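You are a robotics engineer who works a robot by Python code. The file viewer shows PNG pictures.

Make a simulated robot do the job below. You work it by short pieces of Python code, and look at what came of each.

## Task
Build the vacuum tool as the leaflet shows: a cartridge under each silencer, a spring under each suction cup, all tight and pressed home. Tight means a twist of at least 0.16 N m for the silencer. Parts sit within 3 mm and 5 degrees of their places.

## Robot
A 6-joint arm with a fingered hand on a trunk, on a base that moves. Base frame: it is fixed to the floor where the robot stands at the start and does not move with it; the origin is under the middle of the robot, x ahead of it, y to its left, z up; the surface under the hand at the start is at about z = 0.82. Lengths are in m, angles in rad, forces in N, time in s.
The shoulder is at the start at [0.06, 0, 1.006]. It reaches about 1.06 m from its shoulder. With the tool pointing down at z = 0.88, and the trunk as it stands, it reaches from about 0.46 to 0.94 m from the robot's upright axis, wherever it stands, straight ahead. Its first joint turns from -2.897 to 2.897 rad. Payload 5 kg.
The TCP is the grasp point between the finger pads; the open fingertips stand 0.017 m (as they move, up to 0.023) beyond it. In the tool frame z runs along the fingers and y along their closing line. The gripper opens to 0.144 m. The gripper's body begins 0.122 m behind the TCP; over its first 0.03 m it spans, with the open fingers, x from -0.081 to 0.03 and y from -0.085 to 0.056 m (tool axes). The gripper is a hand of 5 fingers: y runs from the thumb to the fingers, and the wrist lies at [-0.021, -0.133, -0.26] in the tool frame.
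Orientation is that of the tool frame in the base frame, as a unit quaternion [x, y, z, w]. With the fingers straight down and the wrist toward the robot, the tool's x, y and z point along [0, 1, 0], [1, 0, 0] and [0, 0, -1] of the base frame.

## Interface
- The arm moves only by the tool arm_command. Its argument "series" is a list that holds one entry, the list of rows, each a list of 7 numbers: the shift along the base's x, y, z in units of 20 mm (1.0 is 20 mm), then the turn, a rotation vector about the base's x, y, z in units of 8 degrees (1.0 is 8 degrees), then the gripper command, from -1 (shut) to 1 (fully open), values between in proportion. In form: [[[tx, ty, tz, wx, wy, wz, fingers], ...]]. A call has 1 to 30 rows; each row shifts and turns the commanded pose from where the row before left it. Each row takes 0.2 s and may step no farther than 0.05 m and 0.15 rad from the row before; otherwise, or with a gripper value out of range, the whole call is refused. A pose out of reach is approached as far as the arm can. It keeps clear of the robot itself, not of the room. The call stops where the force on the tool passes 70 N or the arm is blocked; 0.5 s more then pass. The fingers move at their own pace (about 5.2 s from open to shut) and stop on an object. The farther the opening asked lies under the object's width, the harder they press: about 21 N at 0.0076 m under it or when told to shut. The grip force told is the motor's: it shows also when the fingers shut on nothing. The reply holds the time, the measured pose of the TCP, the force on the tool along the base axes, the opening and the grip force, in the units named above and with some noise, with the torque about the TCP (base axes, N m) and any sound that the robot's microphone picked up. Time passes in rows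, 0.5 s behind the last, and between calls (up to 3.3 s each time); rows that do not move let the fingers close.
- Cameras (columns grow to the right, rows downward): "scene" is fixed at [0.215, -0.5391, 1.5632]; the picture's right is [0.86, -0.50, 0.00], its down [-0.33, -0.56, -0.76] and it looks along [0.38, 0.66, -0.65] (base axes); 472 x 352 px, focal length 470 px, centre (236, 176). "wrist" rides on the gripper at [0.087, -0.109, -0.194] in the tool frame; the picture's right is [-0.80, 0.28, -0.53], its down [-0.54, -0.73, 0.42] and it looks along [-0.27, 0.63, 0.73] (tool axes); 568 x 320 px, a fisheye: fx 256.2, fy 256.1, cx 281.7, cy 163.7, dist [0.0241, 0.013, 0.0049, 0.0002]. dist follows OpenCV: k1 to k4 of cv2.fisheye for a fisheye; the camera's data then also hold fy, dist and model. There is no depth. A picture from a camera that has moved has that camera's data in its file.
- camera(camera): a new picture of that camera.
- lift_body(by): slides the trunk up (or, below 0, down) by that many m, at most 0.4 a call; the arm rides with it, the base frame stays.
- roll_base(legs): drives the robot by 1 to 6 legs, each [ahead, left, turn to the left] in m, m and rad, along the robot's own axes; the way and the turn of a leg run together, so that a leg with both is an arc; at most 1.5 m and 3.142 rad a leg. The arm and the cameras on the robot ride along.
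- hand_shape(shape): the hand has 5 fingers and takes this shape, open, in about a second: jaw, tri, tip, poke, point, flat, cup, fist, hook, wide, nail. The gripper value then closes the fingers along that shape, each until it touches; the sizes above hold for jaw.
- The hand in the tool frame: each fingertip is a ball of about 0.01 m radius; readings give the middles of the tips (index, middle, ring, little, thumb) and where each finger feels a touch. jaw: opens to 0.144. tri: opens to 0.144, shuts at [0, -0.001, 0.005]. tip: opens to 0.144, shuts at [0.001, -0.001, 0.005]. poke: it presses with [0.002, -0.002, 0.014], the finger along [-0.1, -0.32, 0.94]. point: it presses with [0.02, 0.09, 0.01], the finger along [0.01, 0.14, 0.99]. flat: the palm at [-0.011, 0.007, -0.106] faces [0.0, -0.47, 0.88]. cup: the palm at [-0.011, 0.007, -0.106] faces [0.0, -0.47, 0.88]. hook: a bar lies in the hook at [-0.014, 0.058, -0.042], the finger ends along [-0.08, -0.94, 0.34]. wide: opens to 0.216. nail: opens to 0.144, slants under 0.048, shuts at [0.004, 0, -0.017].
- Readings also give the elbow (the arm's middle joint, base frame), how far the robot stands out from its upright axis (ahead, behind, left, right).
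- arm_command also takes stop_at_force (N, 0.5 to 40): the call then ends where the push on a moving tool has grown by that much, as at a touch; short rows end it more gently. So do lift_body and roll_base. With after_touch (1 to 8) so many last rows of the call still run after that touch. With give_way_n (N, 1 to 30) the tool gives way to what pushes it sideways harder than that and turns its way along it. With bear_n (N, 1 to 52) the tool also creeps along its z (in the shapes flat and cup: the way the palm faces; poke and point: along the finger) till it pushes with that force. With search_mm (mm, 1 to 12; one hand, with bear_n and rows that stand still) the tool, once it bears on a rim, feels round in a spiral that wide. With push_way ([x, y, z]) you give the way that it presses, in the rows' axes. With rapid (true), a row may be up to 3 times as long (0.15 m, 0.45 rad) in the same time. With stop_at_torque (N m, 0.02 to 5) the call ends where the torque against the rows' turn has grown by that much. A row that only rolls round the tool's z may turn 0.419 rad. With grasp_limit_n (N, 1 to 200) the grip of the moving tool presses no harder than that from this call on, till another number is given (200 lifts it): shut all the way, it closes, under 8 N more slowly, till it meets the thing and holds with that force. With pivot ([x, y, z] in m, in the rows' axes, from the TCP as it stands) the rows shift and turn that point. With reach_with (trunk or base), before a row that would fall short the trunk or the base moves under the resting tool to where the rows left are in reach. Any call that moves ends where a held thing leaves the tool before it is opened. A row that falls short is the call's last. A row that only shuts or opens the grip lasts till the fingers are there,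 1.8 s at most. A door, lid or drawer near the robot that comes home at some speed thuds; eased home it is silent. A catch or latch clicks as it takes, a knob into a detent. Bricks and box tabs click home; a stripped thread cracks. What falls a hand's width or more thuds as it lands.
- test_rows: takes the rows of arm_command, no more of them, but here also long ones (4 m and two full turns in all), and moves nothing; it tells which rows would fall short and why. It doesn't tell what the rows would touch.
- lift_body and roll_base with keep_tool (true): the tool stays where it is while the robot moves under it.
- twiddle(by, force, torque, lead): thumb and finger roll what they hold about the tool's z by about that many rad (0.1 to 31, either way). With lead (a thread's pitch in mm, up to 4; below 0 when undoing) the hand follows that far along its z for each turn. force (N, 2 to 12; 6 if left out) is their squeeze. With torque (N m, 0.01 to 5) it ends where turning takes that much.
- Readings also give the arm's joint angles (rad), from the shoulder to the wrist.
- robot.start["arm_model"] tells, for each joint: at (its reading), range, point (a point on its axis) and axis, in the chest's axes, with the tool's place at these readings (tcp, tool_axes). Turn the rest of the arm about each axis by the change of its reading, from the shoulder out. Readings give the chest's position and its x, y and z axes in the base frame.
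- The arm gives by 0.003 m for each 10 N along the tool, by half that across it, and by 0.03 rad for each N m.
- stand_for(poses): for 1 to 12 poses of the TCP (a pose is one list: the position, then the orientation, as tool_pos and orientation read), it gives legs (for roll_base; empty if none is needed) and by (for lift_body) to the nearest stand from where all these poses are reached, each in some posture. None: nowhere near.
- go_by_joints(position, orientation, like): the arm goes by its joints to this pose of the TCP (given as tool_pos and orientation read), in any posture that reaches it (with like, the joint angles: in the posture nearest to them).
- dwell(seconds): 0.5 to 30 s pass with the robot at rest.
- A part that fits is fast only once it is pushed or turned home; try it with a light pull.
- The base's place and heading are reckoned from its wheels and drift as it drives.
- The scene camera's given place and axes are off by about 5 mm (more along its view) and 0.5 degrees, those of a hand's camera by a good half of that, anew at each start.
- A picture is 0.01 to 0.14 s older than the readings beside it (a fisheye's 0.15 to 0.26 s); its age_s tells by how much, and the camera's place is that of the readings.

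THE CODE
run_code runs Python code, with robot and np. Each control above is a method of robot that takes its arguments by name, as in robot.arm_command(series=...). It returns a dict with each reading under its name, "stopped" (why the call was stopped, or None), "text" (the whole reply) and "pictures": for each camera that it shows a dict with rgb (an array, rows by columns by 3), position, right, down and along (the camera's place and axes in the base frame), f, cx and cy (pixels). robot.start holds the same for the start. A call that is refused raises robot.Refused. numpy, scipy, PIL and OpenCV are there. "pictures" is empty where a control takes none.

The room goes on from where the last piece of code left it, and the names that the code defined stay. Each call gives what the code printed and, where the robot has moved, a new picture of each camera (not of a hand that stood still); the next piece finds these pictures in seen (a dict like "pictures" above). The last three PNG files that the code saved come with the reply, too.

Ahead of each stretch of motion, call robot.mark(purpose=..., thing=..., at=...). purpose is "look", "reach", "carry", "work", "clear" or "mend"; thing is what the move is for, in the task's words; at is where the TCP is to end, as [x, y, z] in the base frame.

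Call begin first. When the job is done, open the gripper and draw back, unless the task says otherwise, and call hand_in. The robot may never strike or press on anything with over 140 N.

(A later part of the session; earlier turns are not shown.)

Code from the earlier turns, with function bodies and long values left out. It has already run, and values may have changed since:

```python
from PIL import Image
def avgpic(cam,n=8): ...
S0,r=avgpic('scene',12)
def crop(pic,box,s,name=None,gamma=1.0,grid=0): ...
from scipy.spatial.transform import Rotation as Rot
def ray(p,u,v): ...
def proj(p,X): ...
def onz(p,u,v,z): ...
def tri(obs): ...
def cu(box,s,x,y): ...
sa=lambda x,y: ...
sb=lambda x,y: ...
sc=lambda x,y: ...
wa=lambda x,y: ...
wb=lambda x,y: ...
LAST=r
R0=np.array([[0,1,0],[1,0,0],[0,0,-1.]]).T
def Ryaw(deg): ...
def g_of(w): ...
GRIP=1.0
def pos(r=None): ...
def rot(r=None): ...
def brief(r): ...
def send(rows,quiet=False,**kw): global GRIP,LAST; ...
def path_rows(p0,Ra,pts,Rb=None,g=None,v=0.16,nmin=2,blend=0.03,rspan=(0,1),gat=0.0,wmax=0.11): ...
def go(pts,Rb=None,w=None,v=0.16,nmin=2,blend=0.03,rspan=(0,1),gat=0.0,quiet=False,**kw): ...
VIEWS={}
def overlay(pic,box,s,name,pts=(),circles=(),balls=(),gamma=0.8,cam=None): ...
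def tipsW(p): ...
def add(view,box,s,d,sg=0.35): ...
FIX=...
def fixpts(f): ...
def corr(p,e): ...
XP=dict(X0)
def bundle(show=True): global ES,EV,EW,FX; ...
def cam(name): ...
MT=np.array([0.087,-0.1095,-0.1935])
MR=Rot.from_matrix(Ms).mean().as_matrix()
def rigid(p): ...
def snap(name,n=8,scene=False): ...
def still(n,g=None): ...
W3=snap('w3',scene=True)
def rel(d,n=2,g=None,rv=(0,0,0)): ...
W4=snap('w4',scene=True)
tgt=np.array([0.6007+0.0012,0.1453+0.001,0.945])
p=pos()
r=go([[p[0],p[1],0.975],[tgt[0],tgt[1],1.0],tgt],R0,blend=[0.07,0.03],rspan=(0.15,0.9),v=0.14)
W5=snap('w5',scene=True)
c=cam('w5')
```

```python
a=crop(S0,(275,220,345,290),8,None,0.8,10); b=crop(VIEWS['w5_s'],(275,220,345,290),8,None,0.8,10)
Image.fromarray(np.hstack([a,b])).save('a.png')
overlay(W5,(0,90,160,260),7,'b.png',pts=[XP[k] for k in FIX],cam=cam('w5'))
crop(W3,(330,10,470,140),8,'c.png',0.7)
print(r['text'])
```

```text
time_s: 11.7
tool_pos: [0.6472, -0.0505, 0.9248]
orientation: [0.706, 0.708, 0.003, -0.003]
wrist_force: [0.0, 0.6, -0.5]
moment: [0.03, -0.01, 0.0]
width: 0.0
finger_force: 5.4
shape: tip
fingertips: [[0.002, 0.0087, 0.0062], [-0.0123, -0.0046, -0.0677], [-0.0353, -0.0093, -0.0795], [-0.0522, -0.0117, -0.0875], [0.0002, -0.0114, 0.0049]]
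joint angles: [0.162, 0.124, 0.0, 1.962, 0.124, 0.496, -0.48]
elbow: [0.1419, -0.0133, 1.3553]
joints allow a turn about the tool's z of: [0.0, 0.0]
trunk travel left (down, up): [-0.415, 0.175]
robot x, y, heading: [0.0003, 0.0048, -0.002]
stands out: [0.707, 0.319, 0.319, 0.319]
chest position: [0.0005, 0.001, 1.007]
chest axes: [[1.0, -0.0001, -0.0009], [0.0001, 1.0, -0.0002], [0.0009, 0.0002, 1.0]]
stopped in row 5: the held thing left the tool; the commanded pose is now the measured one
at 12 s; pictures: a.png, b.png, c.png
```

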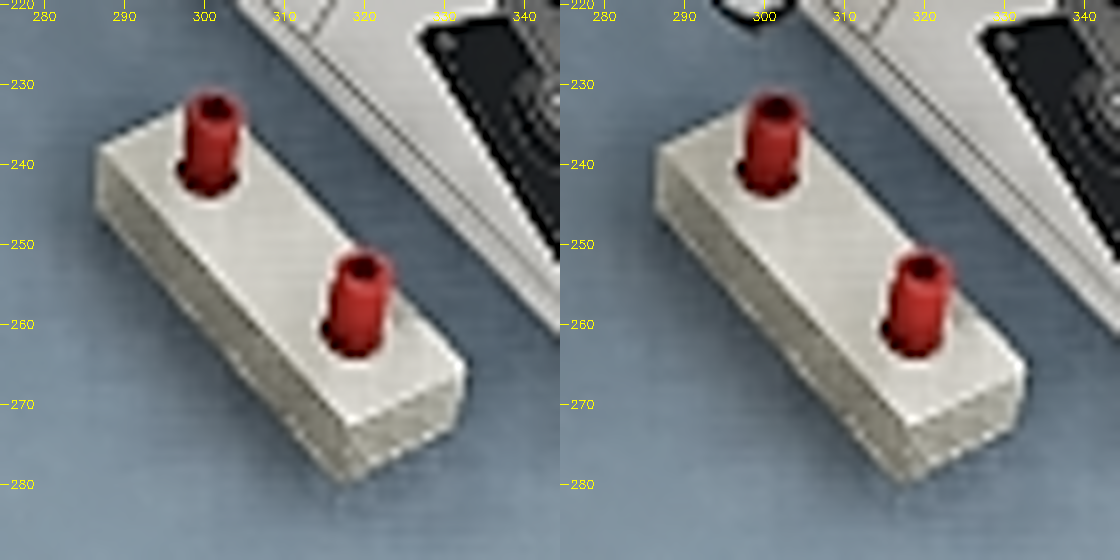

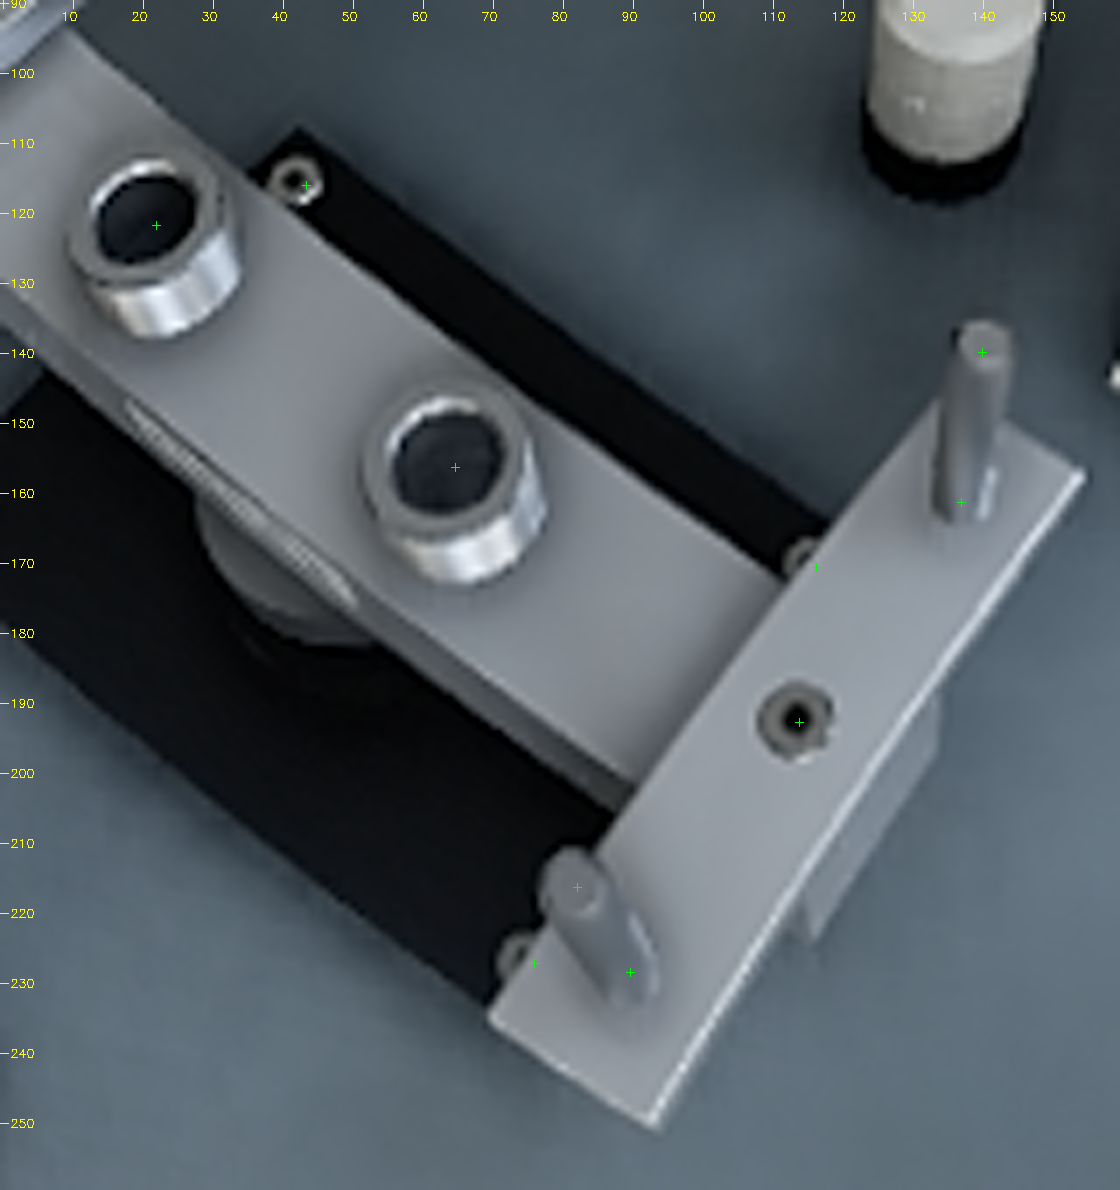

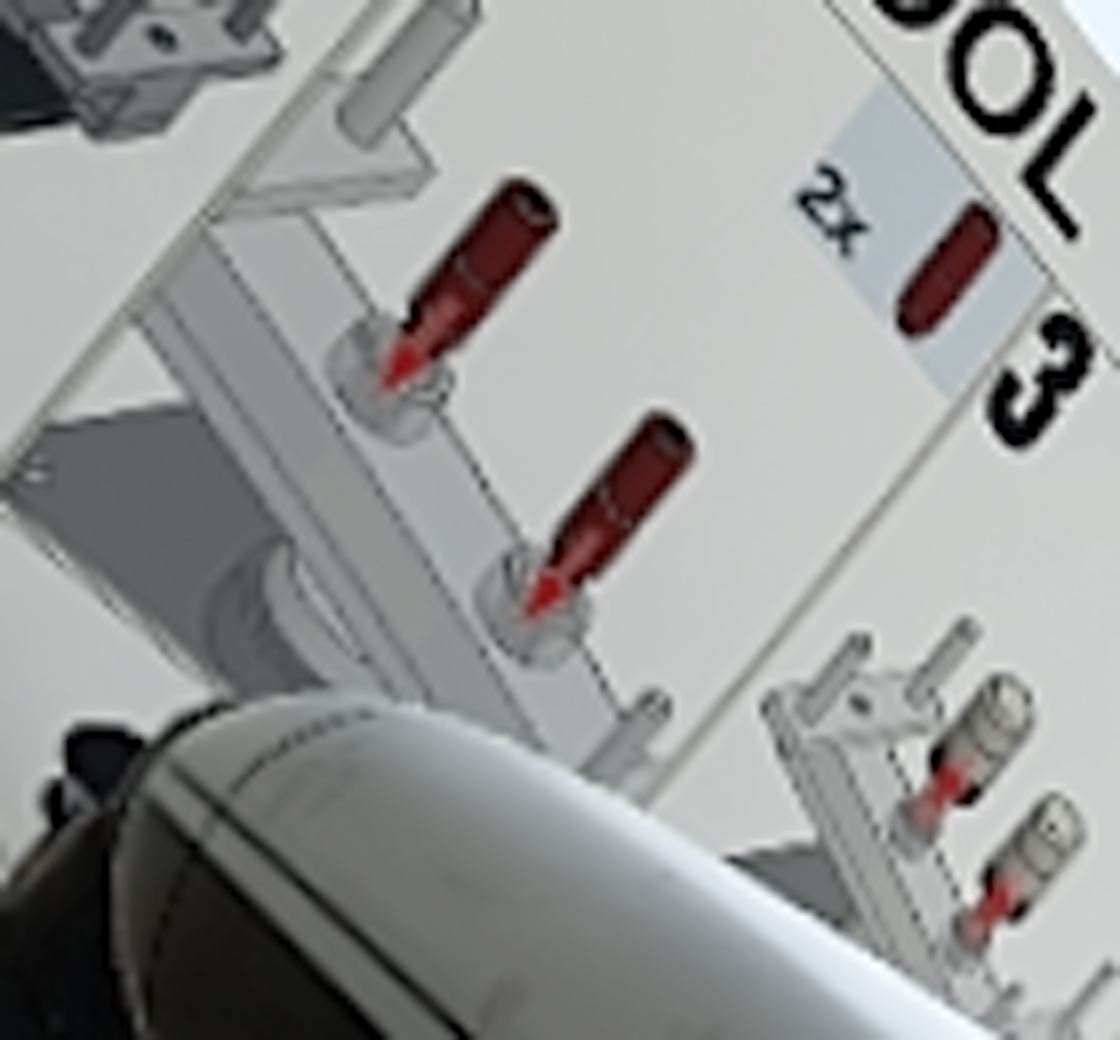

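```python
add('w5',(215,180),10,dict(cart1_top=(358,519),blockNL=(46,611,.7)))
add('w5',(0,90),7,dict(portL=(146,219),portR=(447,463),screwR=(796,717),baseFL=(294,181),postFR_top=(985,343,.5),postNR_top=(571,881,.5),postFR_bot=(963,497,.8),postNR_bot=(628,974,.8)))
bundle(); print(XP['cart1_top'])
X=XP['cart1_top']; t=np.array([X[0]+0.0015,X[1]-0.0009,X[2]-0.0065])
robot.mark(purpose='mend',thing='first cartridge',at=list(t))
rows=still(3,g_of(0.024))+path_rows(pos(),rot(),[t+[0,0,0.03],t],None,g_of(0.024),v=0.08)
r=send(rows)
W6=snap('w6',scene=True)
c=cam('w6')
overlay(W6,(235,180,315,260),11,'a.png',circles=[(XP['cart1_top'],0.0063)],balls=[(t,0.0095) for t in tipsW(W6)],gamma=0.6,cam=c)
overlay(VIEWS['w6_s'],(265,200,345,285),10,'c.png',balls=[(t,0.0095) for t in tipsW(W6)],gamma=0.6,cam=cam('w6_s'))
```

```text
rms 0.5235521055874235 tool res [ 0.1574  0.3718 -0.0579 -0.344   0.1893  0.6749  0.1738 -1.3339]
ES [-0.0012 -0.0023 -0.004   0.0039 -0.0026  0.0029]
EW [ 0.0017 -0.0013  0.0018 -0.0025  0.0023  0.0017] [0.0008 0.0008 0.0015 0.0019 0.0021 0.0035]
FX [0.6005 0.1744 0.0025 0.038  0.0877 0.9299 0.8894 0.03   0.892  0.0391 0.0608 0.8295 0.8897]
sd [0.0011 0.001  0.0038 0.0002 0.0003 0.0013 0.0014 0.0002 0.0013 0.0003 0.0003 0.0014 0.0013]
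[ 0.6458 -0.0494  0.8699]
time_s: 14.5 | tool_pos: [0.648, -0.051, 0.8622] | orientation: [0.706, 0.708, 0.003, -0.003] | wrist_force: [0.2, 0.5, 0.4] | moment: [0.01, 0.01, 0.03] | width: 0.0217 | finger_force: 0.0 | joints allow a turn about the tool's z of: [0.0, 0.0]
  index [0.0006, 0.021, 0.0066] thumb [0.0007, -0.0232, 0.0046]
at 14 s; pictures: scene, wrist, a.png, c.png
```

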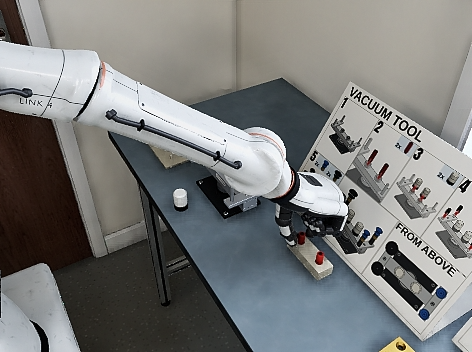

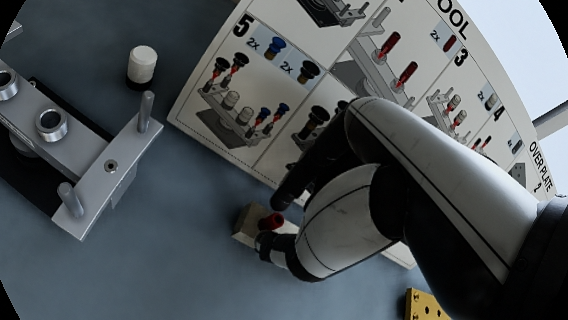

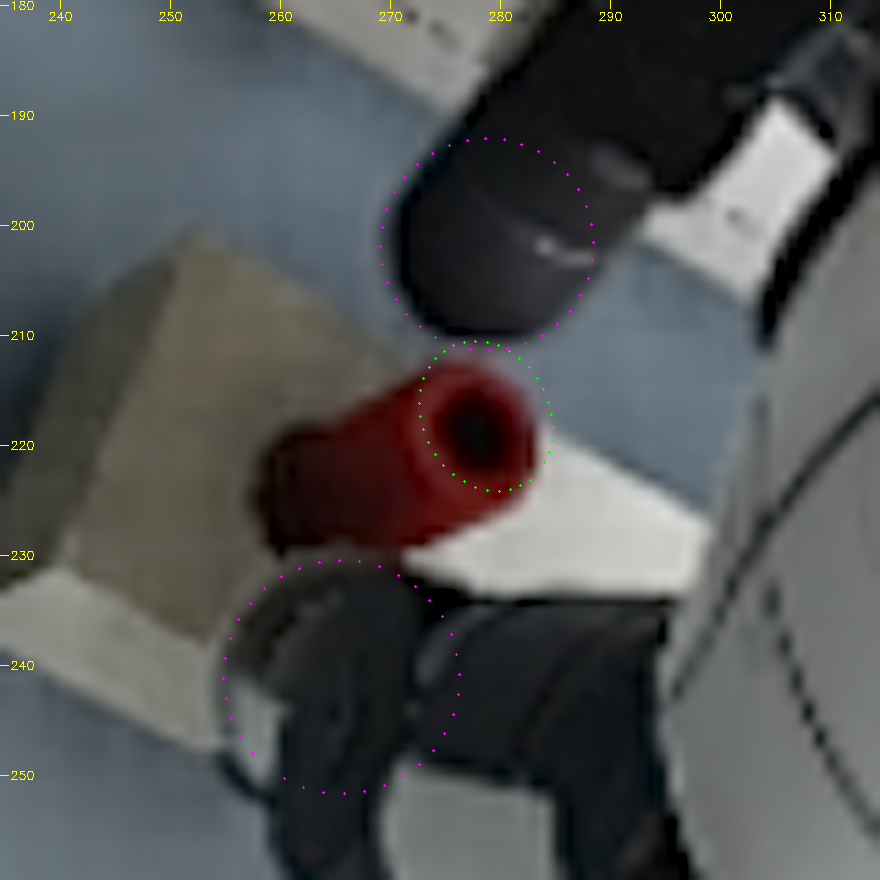

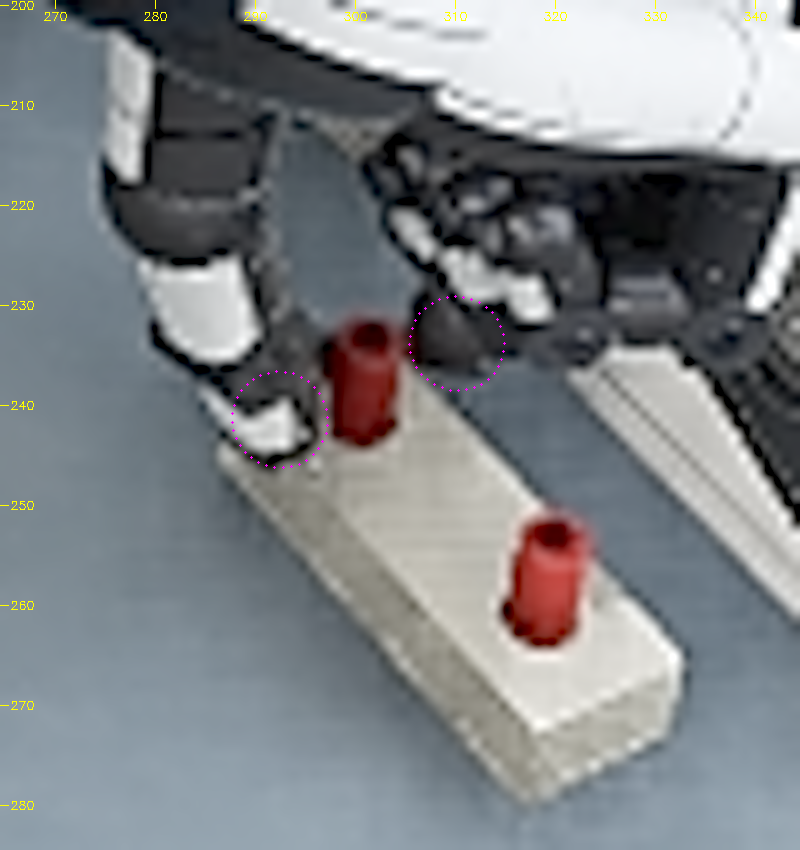

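```python
for n in ('w0','w1','w2','w3','w4','w5','w6'):
    p=VIEWS[n]; Rc=p['M_stated']@MR.T
    print(n,p['tcp'],p['pos_stated']-Rc@MT,Rot.from_matrix(Rc@R0.T).as_rotvec(),Rot.from_matrix(p['R_read']@R0.T).as_rotvec())
print(t-VIEWS['w5']['tcp'])
for i in range(3): print(robot.camera(camera='wrist')['pictures']['wrist']['position'])
```

```text
w0 [0.5016 0.1032 1.1752] [0.5007 0.1032 1.175 ] [-0.0009 -0.0012  0.0002] [-0.0014 -0.0014  0.    ]
w1 [0.5899 0.0125 1.0053] [0.591  0.0132 1.0045] [-0.0017 -0.0014  0.0005] [-0.0014 -0.0014  0.    ]
w2 [ 0.6457 -0.0495  0.9015] [ 0.6449 -0.0506  0.9015] [-0.0016  0.0012 -0.0007] [-0.0014  0.0014  0.    ]
w3 [ 0.6449 -0.0493  0.8671] [ 0.6457 -0.0502  0.8667] [ 0.0053 -0.0024  0.0013] [0.0085 0.     0.0028]
w4 [ 0.6469 -0.0487  0.8665] [ 0.6474 -0.0505  0.8647] [ 0.0066 -0.0021 -0.0002] [0.0085 0.     0.0028]
w5 [ 0.6472 -0.0505  0.9248] [ 0.6474 -0.0514  0.9242] [ 0.0055 -0.0011 -0.0003] [0.0085 0.     0.0028]
w6 [ 0.648  -0.051   0.8622] [ 0.6474 -0.0495  0.8613] [ 0.0058 -0.0003  0.0007] [0.0085 0.     0.0028]
[ 0.0001  0.0002 -0.0614]
[0.5378 0.0363 1.0553]
[0.5378 0.0363 1.0553]
[0.5378 0.0363 1.0553]
at 14 s; pictures: none, as the robot has not moved
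```

```python
def cam_tcp():
    p=robot.camera(camera='wrist')['pictures']['wrist']
    Rc=Rot.from_matrix(np.stack([p[k] for k in('right','down','along')],1)).as_matrix()@MR.T
    return np.array(p['position'])-Rc@MT,Rc
for n in ('w0','w1','w2','w3','w4','w5','w6'):
    p=VIEWS[n]; Rc=p['M_stated']@MR.T
    p['tcp_read']=p['tcp']; p['tcp']=(p['tcp']+p['pos_stated']-Rc@MT)/2; rigid(p)
    if n+'_s' in VIEWS: VIEWS[n+'_s']['tcp']=p['tcp']; VIEWS[n+'_s']['R']=p['R']
EST=W6['tcp'].copy(); VAR=0.0004**2; REST=W6['R']; FPREV=np.zeros(3)
def update(r,d=None):
    global EST,VAR,REST,LAST,FPREV
    LAST=r
    pc,Rc=cam_tcp(); m=(np.array(r['tool_pos'])+pc)/2; mv=0.0004**2
    REST=Rot.from_matrix([Rc,Rot.from_quat(r['orientation']).as_matrix()]).mean(weights=[0.6,0.4]).as_matrix()
    F=np.array(r['wrist_force'])
    if d is None or r['stopped'] or np.linalg.norm(F-FPREV)>2.5 or np.abs(EST+d-m).max()>0.002:
        EST=m; VAR=mv
    else:
        EST=EST+d; VAR=VAR+0.00015**2+(0.004*np.linalg.norm(d))**2
        k=VAR/(VAR+mv); EST=EST+k*(m-EST); VAR*=1-k
    FPREV=F
def pos(r=None): return EST.copy() if r is None else np.array(r['tool_pos'])
def rot(r=None): return REST.copy() if r is None else Rot.from_quat(r['orientation']).as_matrix()
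def brief(r):
    t=r['text'].split('\n')
    skip=('joint angles','elbow','trunk','robot x','stands out','chest','shape','fingertips','joints allow')
    print(' | '.join(l for l in t if not l.startswith(skip)))
    ft=r['fingertips']; print('  est',EST,'zaxis',REST[:,2],'index',ft[0],'thumb',ft[4])
def send(rows,quiet=False,**kw):
    global GRIP
    r=robot.arm_command(series=[[list(map(float,x)) for x in rows]],**kw)
    GRIP=float(rows[-1][6])
    special=any(k in kw for k in('bear_n','give_way_n','pivot'))
    update(r,None if special else np.array(rows)[:,:3].sum(0)*0.02)
    if not quiet: brief(r)
    return r
bundle(); print(XP['cart1_top'])
def look(name,circles=(),pts=(),box=(235,180,315,260),s=11,sc_=True,gamma=0.6):
    p=snap(name,scene=sc_)
    overlay(p,box,s,'a.png',circles=circles,pts=pts,gamma=gamma,cam=cam(name))
    if sc_:
        u,v=proj(cam(name+'_s'),p['tcp']).astype(int)
        overlay(VIEWS[name+'_s'],(u-35,v-25,u+35,v+45),11,'c.png',circles=circles,pts=pts,gamma=gamma,cam=cam(name+'_s'))
    return p
r=send(still(2,-1),grasp_limit_n=15)
r=send(rel([0,0,0.006],3))
look('w7');
```

```text
rms 0.5100654894885202 tool res [ 0.2002  0.3071 -0.0159 -0.4083  0.0886  0.7463  0.086  -1.2716]
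ES [-0.0013 -0.0021 -0.0042  0.0037 -0.0023  0.0031]
EW [ 0.0015 -0.0013  0.0015 -0.0026  0.0033  0.002 ] [0.0008 0.0008 0.0015 0.0019 0.0021 0.0035]
FX [0.6006 0.1745 0.0019 0.0381 0.0878 0.9294 0.8889 0.03   0.8914 0.0392 0.0608 0.8289 0.8891]
sd [0.0011 0.0009 0.0038 0.0002 0.0003 0.0012 0.0013 0.0002 0.0012 0.0003 0.0003 0.0014 0.0013]
[ 0.6458 -0.0497  0.8697]
time_s: 16.2 | tool_pos: [0.648, -0.0509, 0.8626] | orientation: [0.706, 0.708, 0.003, -0.003] | wrist_force: [0.4, 0.0, -0.4] | mean force: [0.27, 0.1, 0.1] | moment: [0.04, 0.04, 0.02] | width: 0.0096 | finger_force: 14.8 | touch: [[0.0007, 0.004, 0.0061], -, -, -, [0.0002, -0.0073, 0.0052]]
  est [ 0.6477 -0.0502  0.862 ] zaxis [ 0.0008  0.0069 -1.    ] index [0.002, 0.0128, 0.0054] thumb [-0.0002, -0.0175, 0.0042]
time_s: 17.2 | tool_pos: [0.6471, -0.049, 0.8688] | orientation: [0.706, 0.708, 0.003, -0.003] | wrist_force: [0.9, 0.1, -0.6] | moment: [0.01, 0.01, 0.01] | width: 0.0096 | finger_force: 14.9 | touch: [[0.0011, 0.0051, 0.0064], -, -, -, [0.0003, -0.0075, 0.0038]]
  est [ 0.6477 -0.05    0.8684] zaxis [ 0.0013  0.0076 -1.    ] index [0.002, 0.0128, 0.0054] thumb [-0.0002, -0.0175, 0.0042]
at 17 s; pictures: scene, wrist, a.png, c.png
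```

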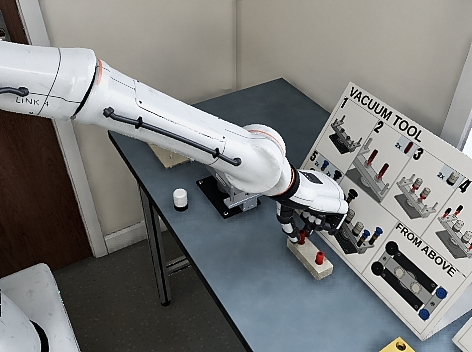

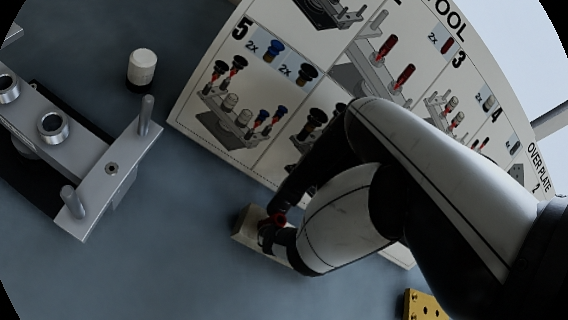

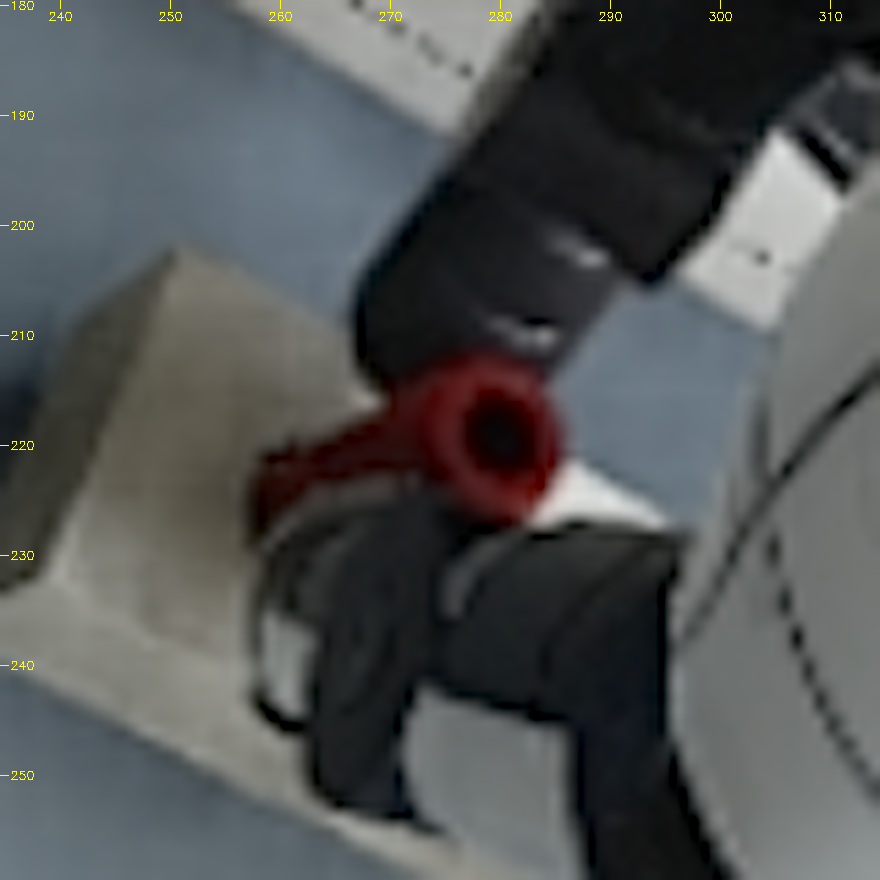

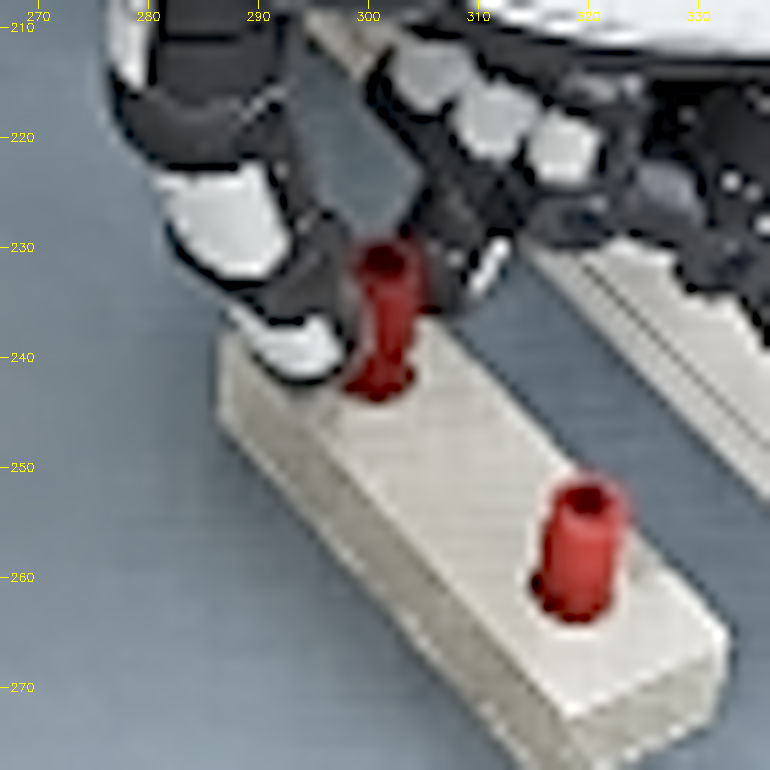

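```python
robot.mark(purpose='carry',thing='first cartridge',at=[0.602,0.144,0.910])
r=send(rel([0,0,0.024],5),stop_at_force=4)
look('w8');
```

```text
time_s: 18.6 | tool_pos: [0.6477, -0.0496, 0.8923] | orientation: [0.706, 0.708, 0.003, -0.003] | wrist_force: [0.0, 0.2, -0.2] | moment: [-0.03, 0.04, 0.02] | width: 0.0096 | finger_force: 14.8 | touch: [[0.0013, 0.0045, 0.0061], -, -, -, [-0.0001, -0.0084, 0.0039]]
  est [ 0.6477 -0.0503  0.8923] zaxis [ 0.0013  0.0069 -1.    ] index [0.002, 0.0128, 0.0054] thumb [-0.0002, -0.0175, 0.0042]
at 19 s; pictures: scene, wrist, a.png, c.png
```

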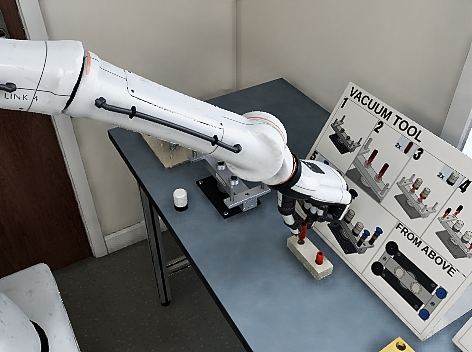

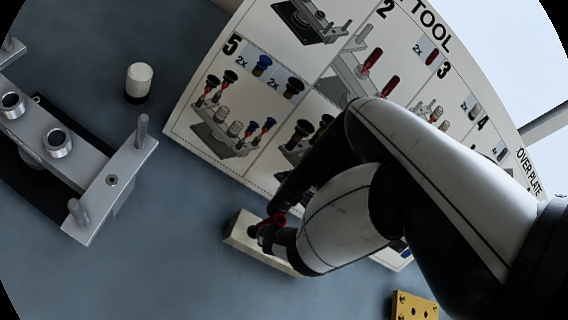

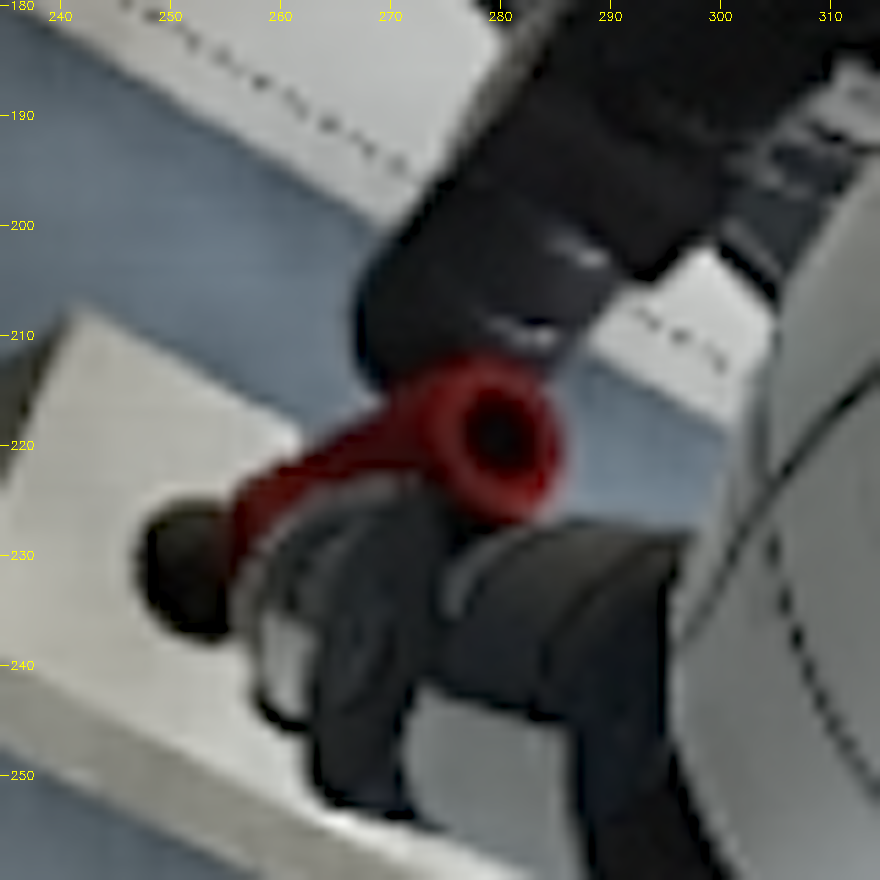

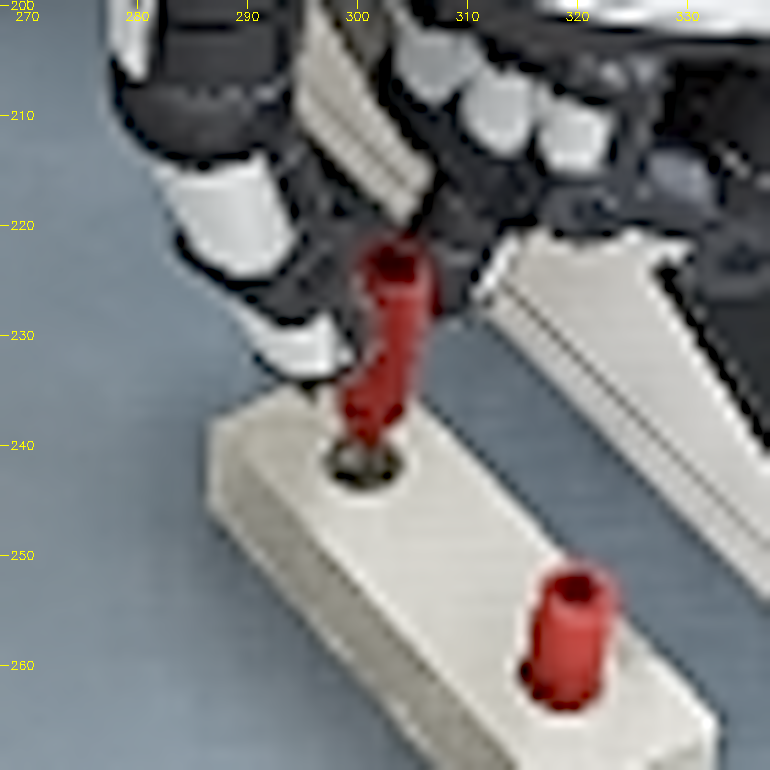

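```python
def wuv(x,y,box=(235,180),s=11): return cu(box,s,x,y)
def suv(name,x,y):
    u,v=proj(cam(name+'_s'),VIEWS[name]['tcp']).astype(int); return cu((u-35,v-25),11,x,y)
def intool(name,X): p=VIEWS[name]; return p['R'].T@(X-p['tcp'])
def inbase(name,t): p=VIEWS[name]; return p['tcp']+p['R']@np.array(t)
top,e=tri([(cam('w8'),*wuv(499,433)),(cam('w8_s'),*suv('w8',393,266))]); print(top,e,intool('w8',top))
bot,e=tri([(cam('w8'),*wuv(280,540)),(cam('w8_s'),*suv('w8',371,408))]); print(bot,e,intool('w8',bot))
hole,e=tri([(cam('w8'),*wuv(201,570)),(cam('w8_s'),*suv('w8',364,463))]); print(hole,e)
ax=(bot-top)/np.linalg.norm(bot-top); print(ax)
cs=[(top,0.0063),(bot,0.006),(hole,0.0075)]
overlay(VIEWS['w8'],(240,200,295,250),18,'a.png',circles=cs,gamma=0.6,cam=cam('w8'))
overlay(VIEWS['w8_s'],(285,212,320,250),20,'c.png',circles=cs,gamma=0.6,cam=cam('w8_s'));
```

```text
[ 0.6461 -0.0513  0.8977] [np.float64(0.3), np.float64(0.3)] [-0.0009 -0.0015 -0.0054]
[ 0.6455 -0.0509  0.8601] [np.float64(0.3), np.float64(0.3)] [-0.0007 -0.0022  0.0322]
[ 0.646  -0.0503  0.8443] [np.float64(0.4), np.float64(0.4)]
[-0.0155  0.012  -0.9998]
at 19 s; pictures: a.png, c.png
```

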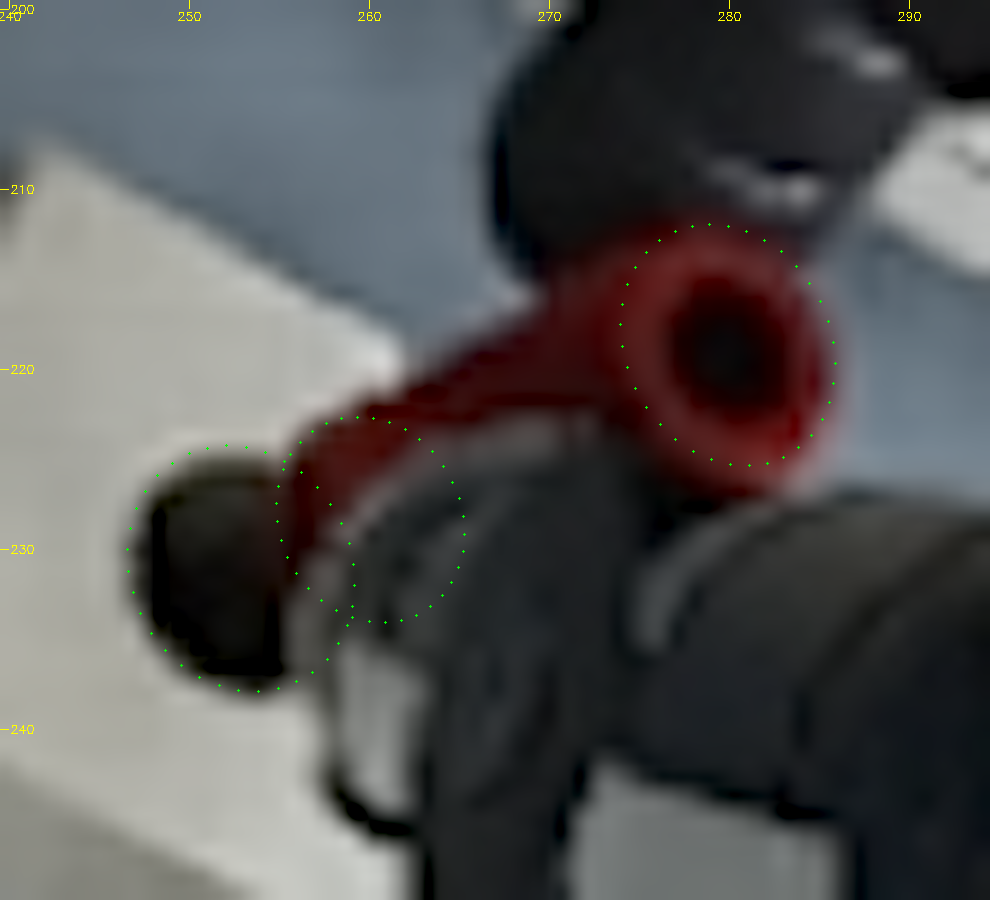

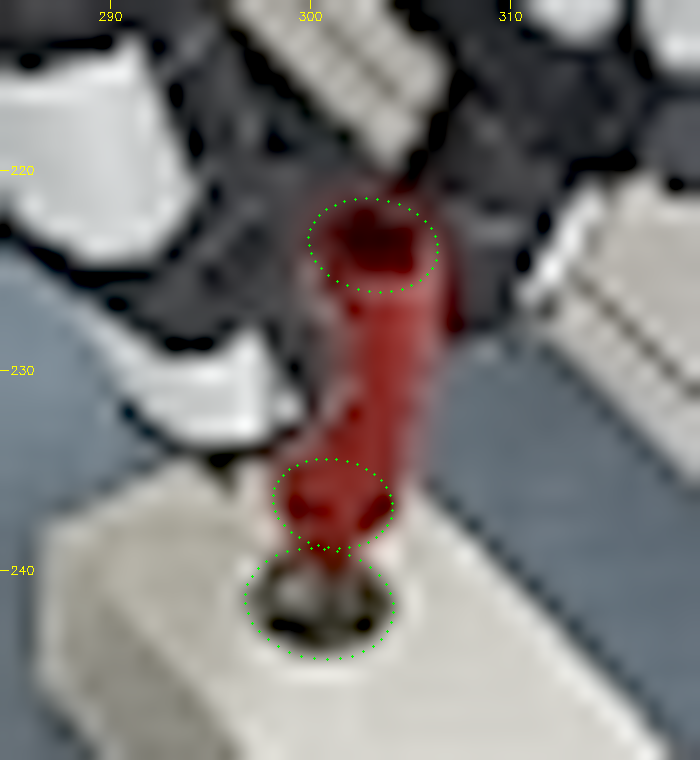

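```python
HT=np.array([-0.0009,-0.0015,-0.0054]); HB=np.array([-0.0007,-0.0022,0.034])
def upright(HT,HB,Rn=R0,frac=1.0):
    a=Rn@(HB-HT); a/=np.linalg.norm(a); rv=np.cross(a,[0,0,-1.]); s=np.linalg.norm(rv)
    return Rot.from_rotvec(frac*rv/max(s,1e-9)*np.arcsin(s)).as_matrix()@Rn
Rt=upright(HT,HB,frac=0.7)
tgt=XP['portR']+[0,0,0.007]-Rt@HB; print(tgt)
p=pos()
r=go([[p[0]-0.01,p[1]+0.02,0.985],[tgt[0],tgt[1],0.985],tgt],Rt,blend=[0.06,0.03],v=0.12)
look('w9',circles=[(XP['portR'],0.007),(pos()+rot()@HB,0.006),(pos()+rot()@HT,0.0063)]);
```

```text
[0.6025 0.1452 0.9325]
time_s: 23.1 | tool_pos: [0.6022, 0.1447, 0.9325] | orientation: [0.708, 0.706, 0.002, 0.005] | wrist_force: [-0.1, -0.1, -0.1] | moment: [0.0, 0.02, 0.0] | width: 0.0096 | finger_force: 15.2 | touch: [[0.0005, 0.0049, 0.0061], -, -, -, [0.0007, -0.0089, 0.0039]]
  est [0.6023 0.1441 0.9321] zaxis [ 0.009  -0.0045 -0.9999] index [0.002, 0.0128, 0.0054] thumb [-0.0002, -0.0175, 0.0042]
at 23 s; pictures: scene, wrist, a.png, c.png
```

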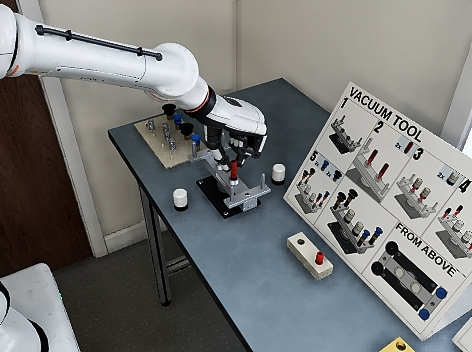

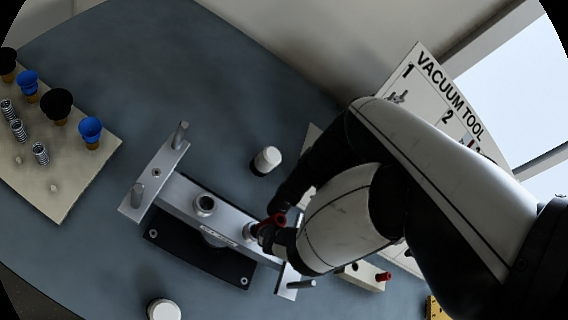

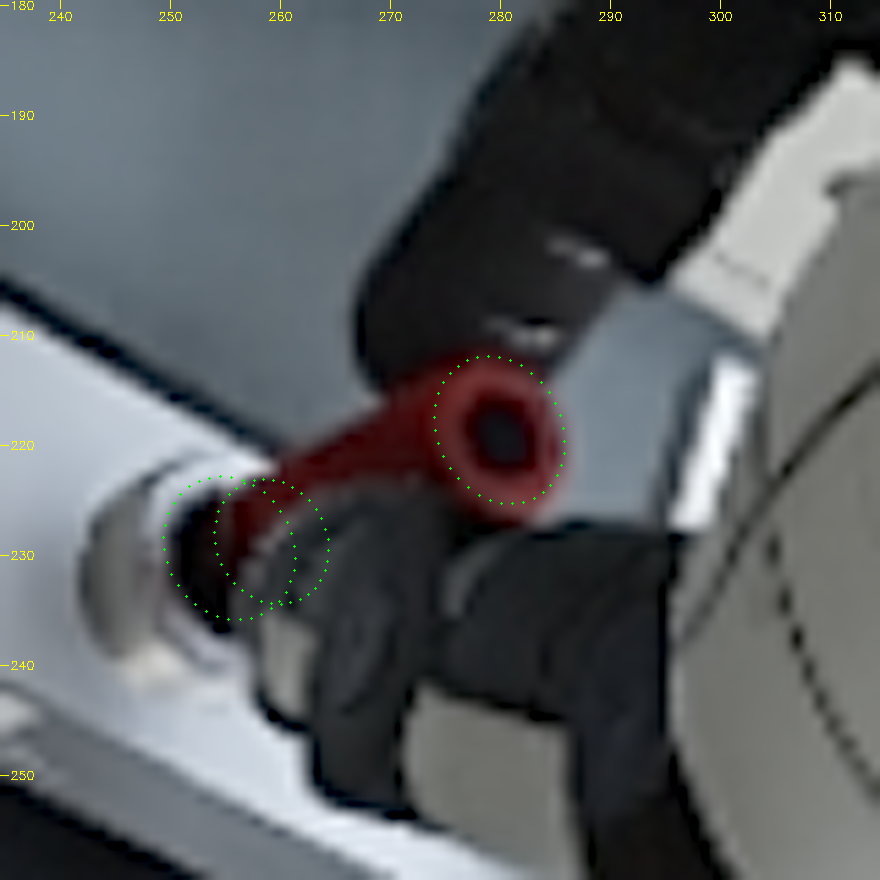

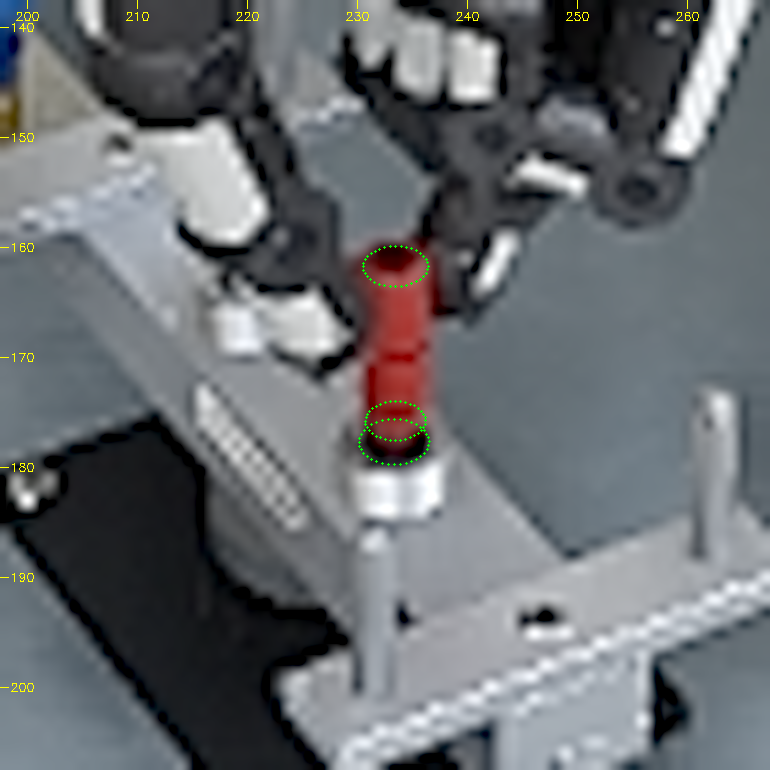

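```python
W9=VIEWS['w9']
crop(W9,(110,112,290,300),6,'a.png',0.7,10)
crop(W9,(0,40,130,230),6,'b.png',0.7,10)
crop(W9,(270,250,400,310),8,'c.png',0.7,10)
```

```text
at 23 s; pictures: a.png, b.png, c.png
```

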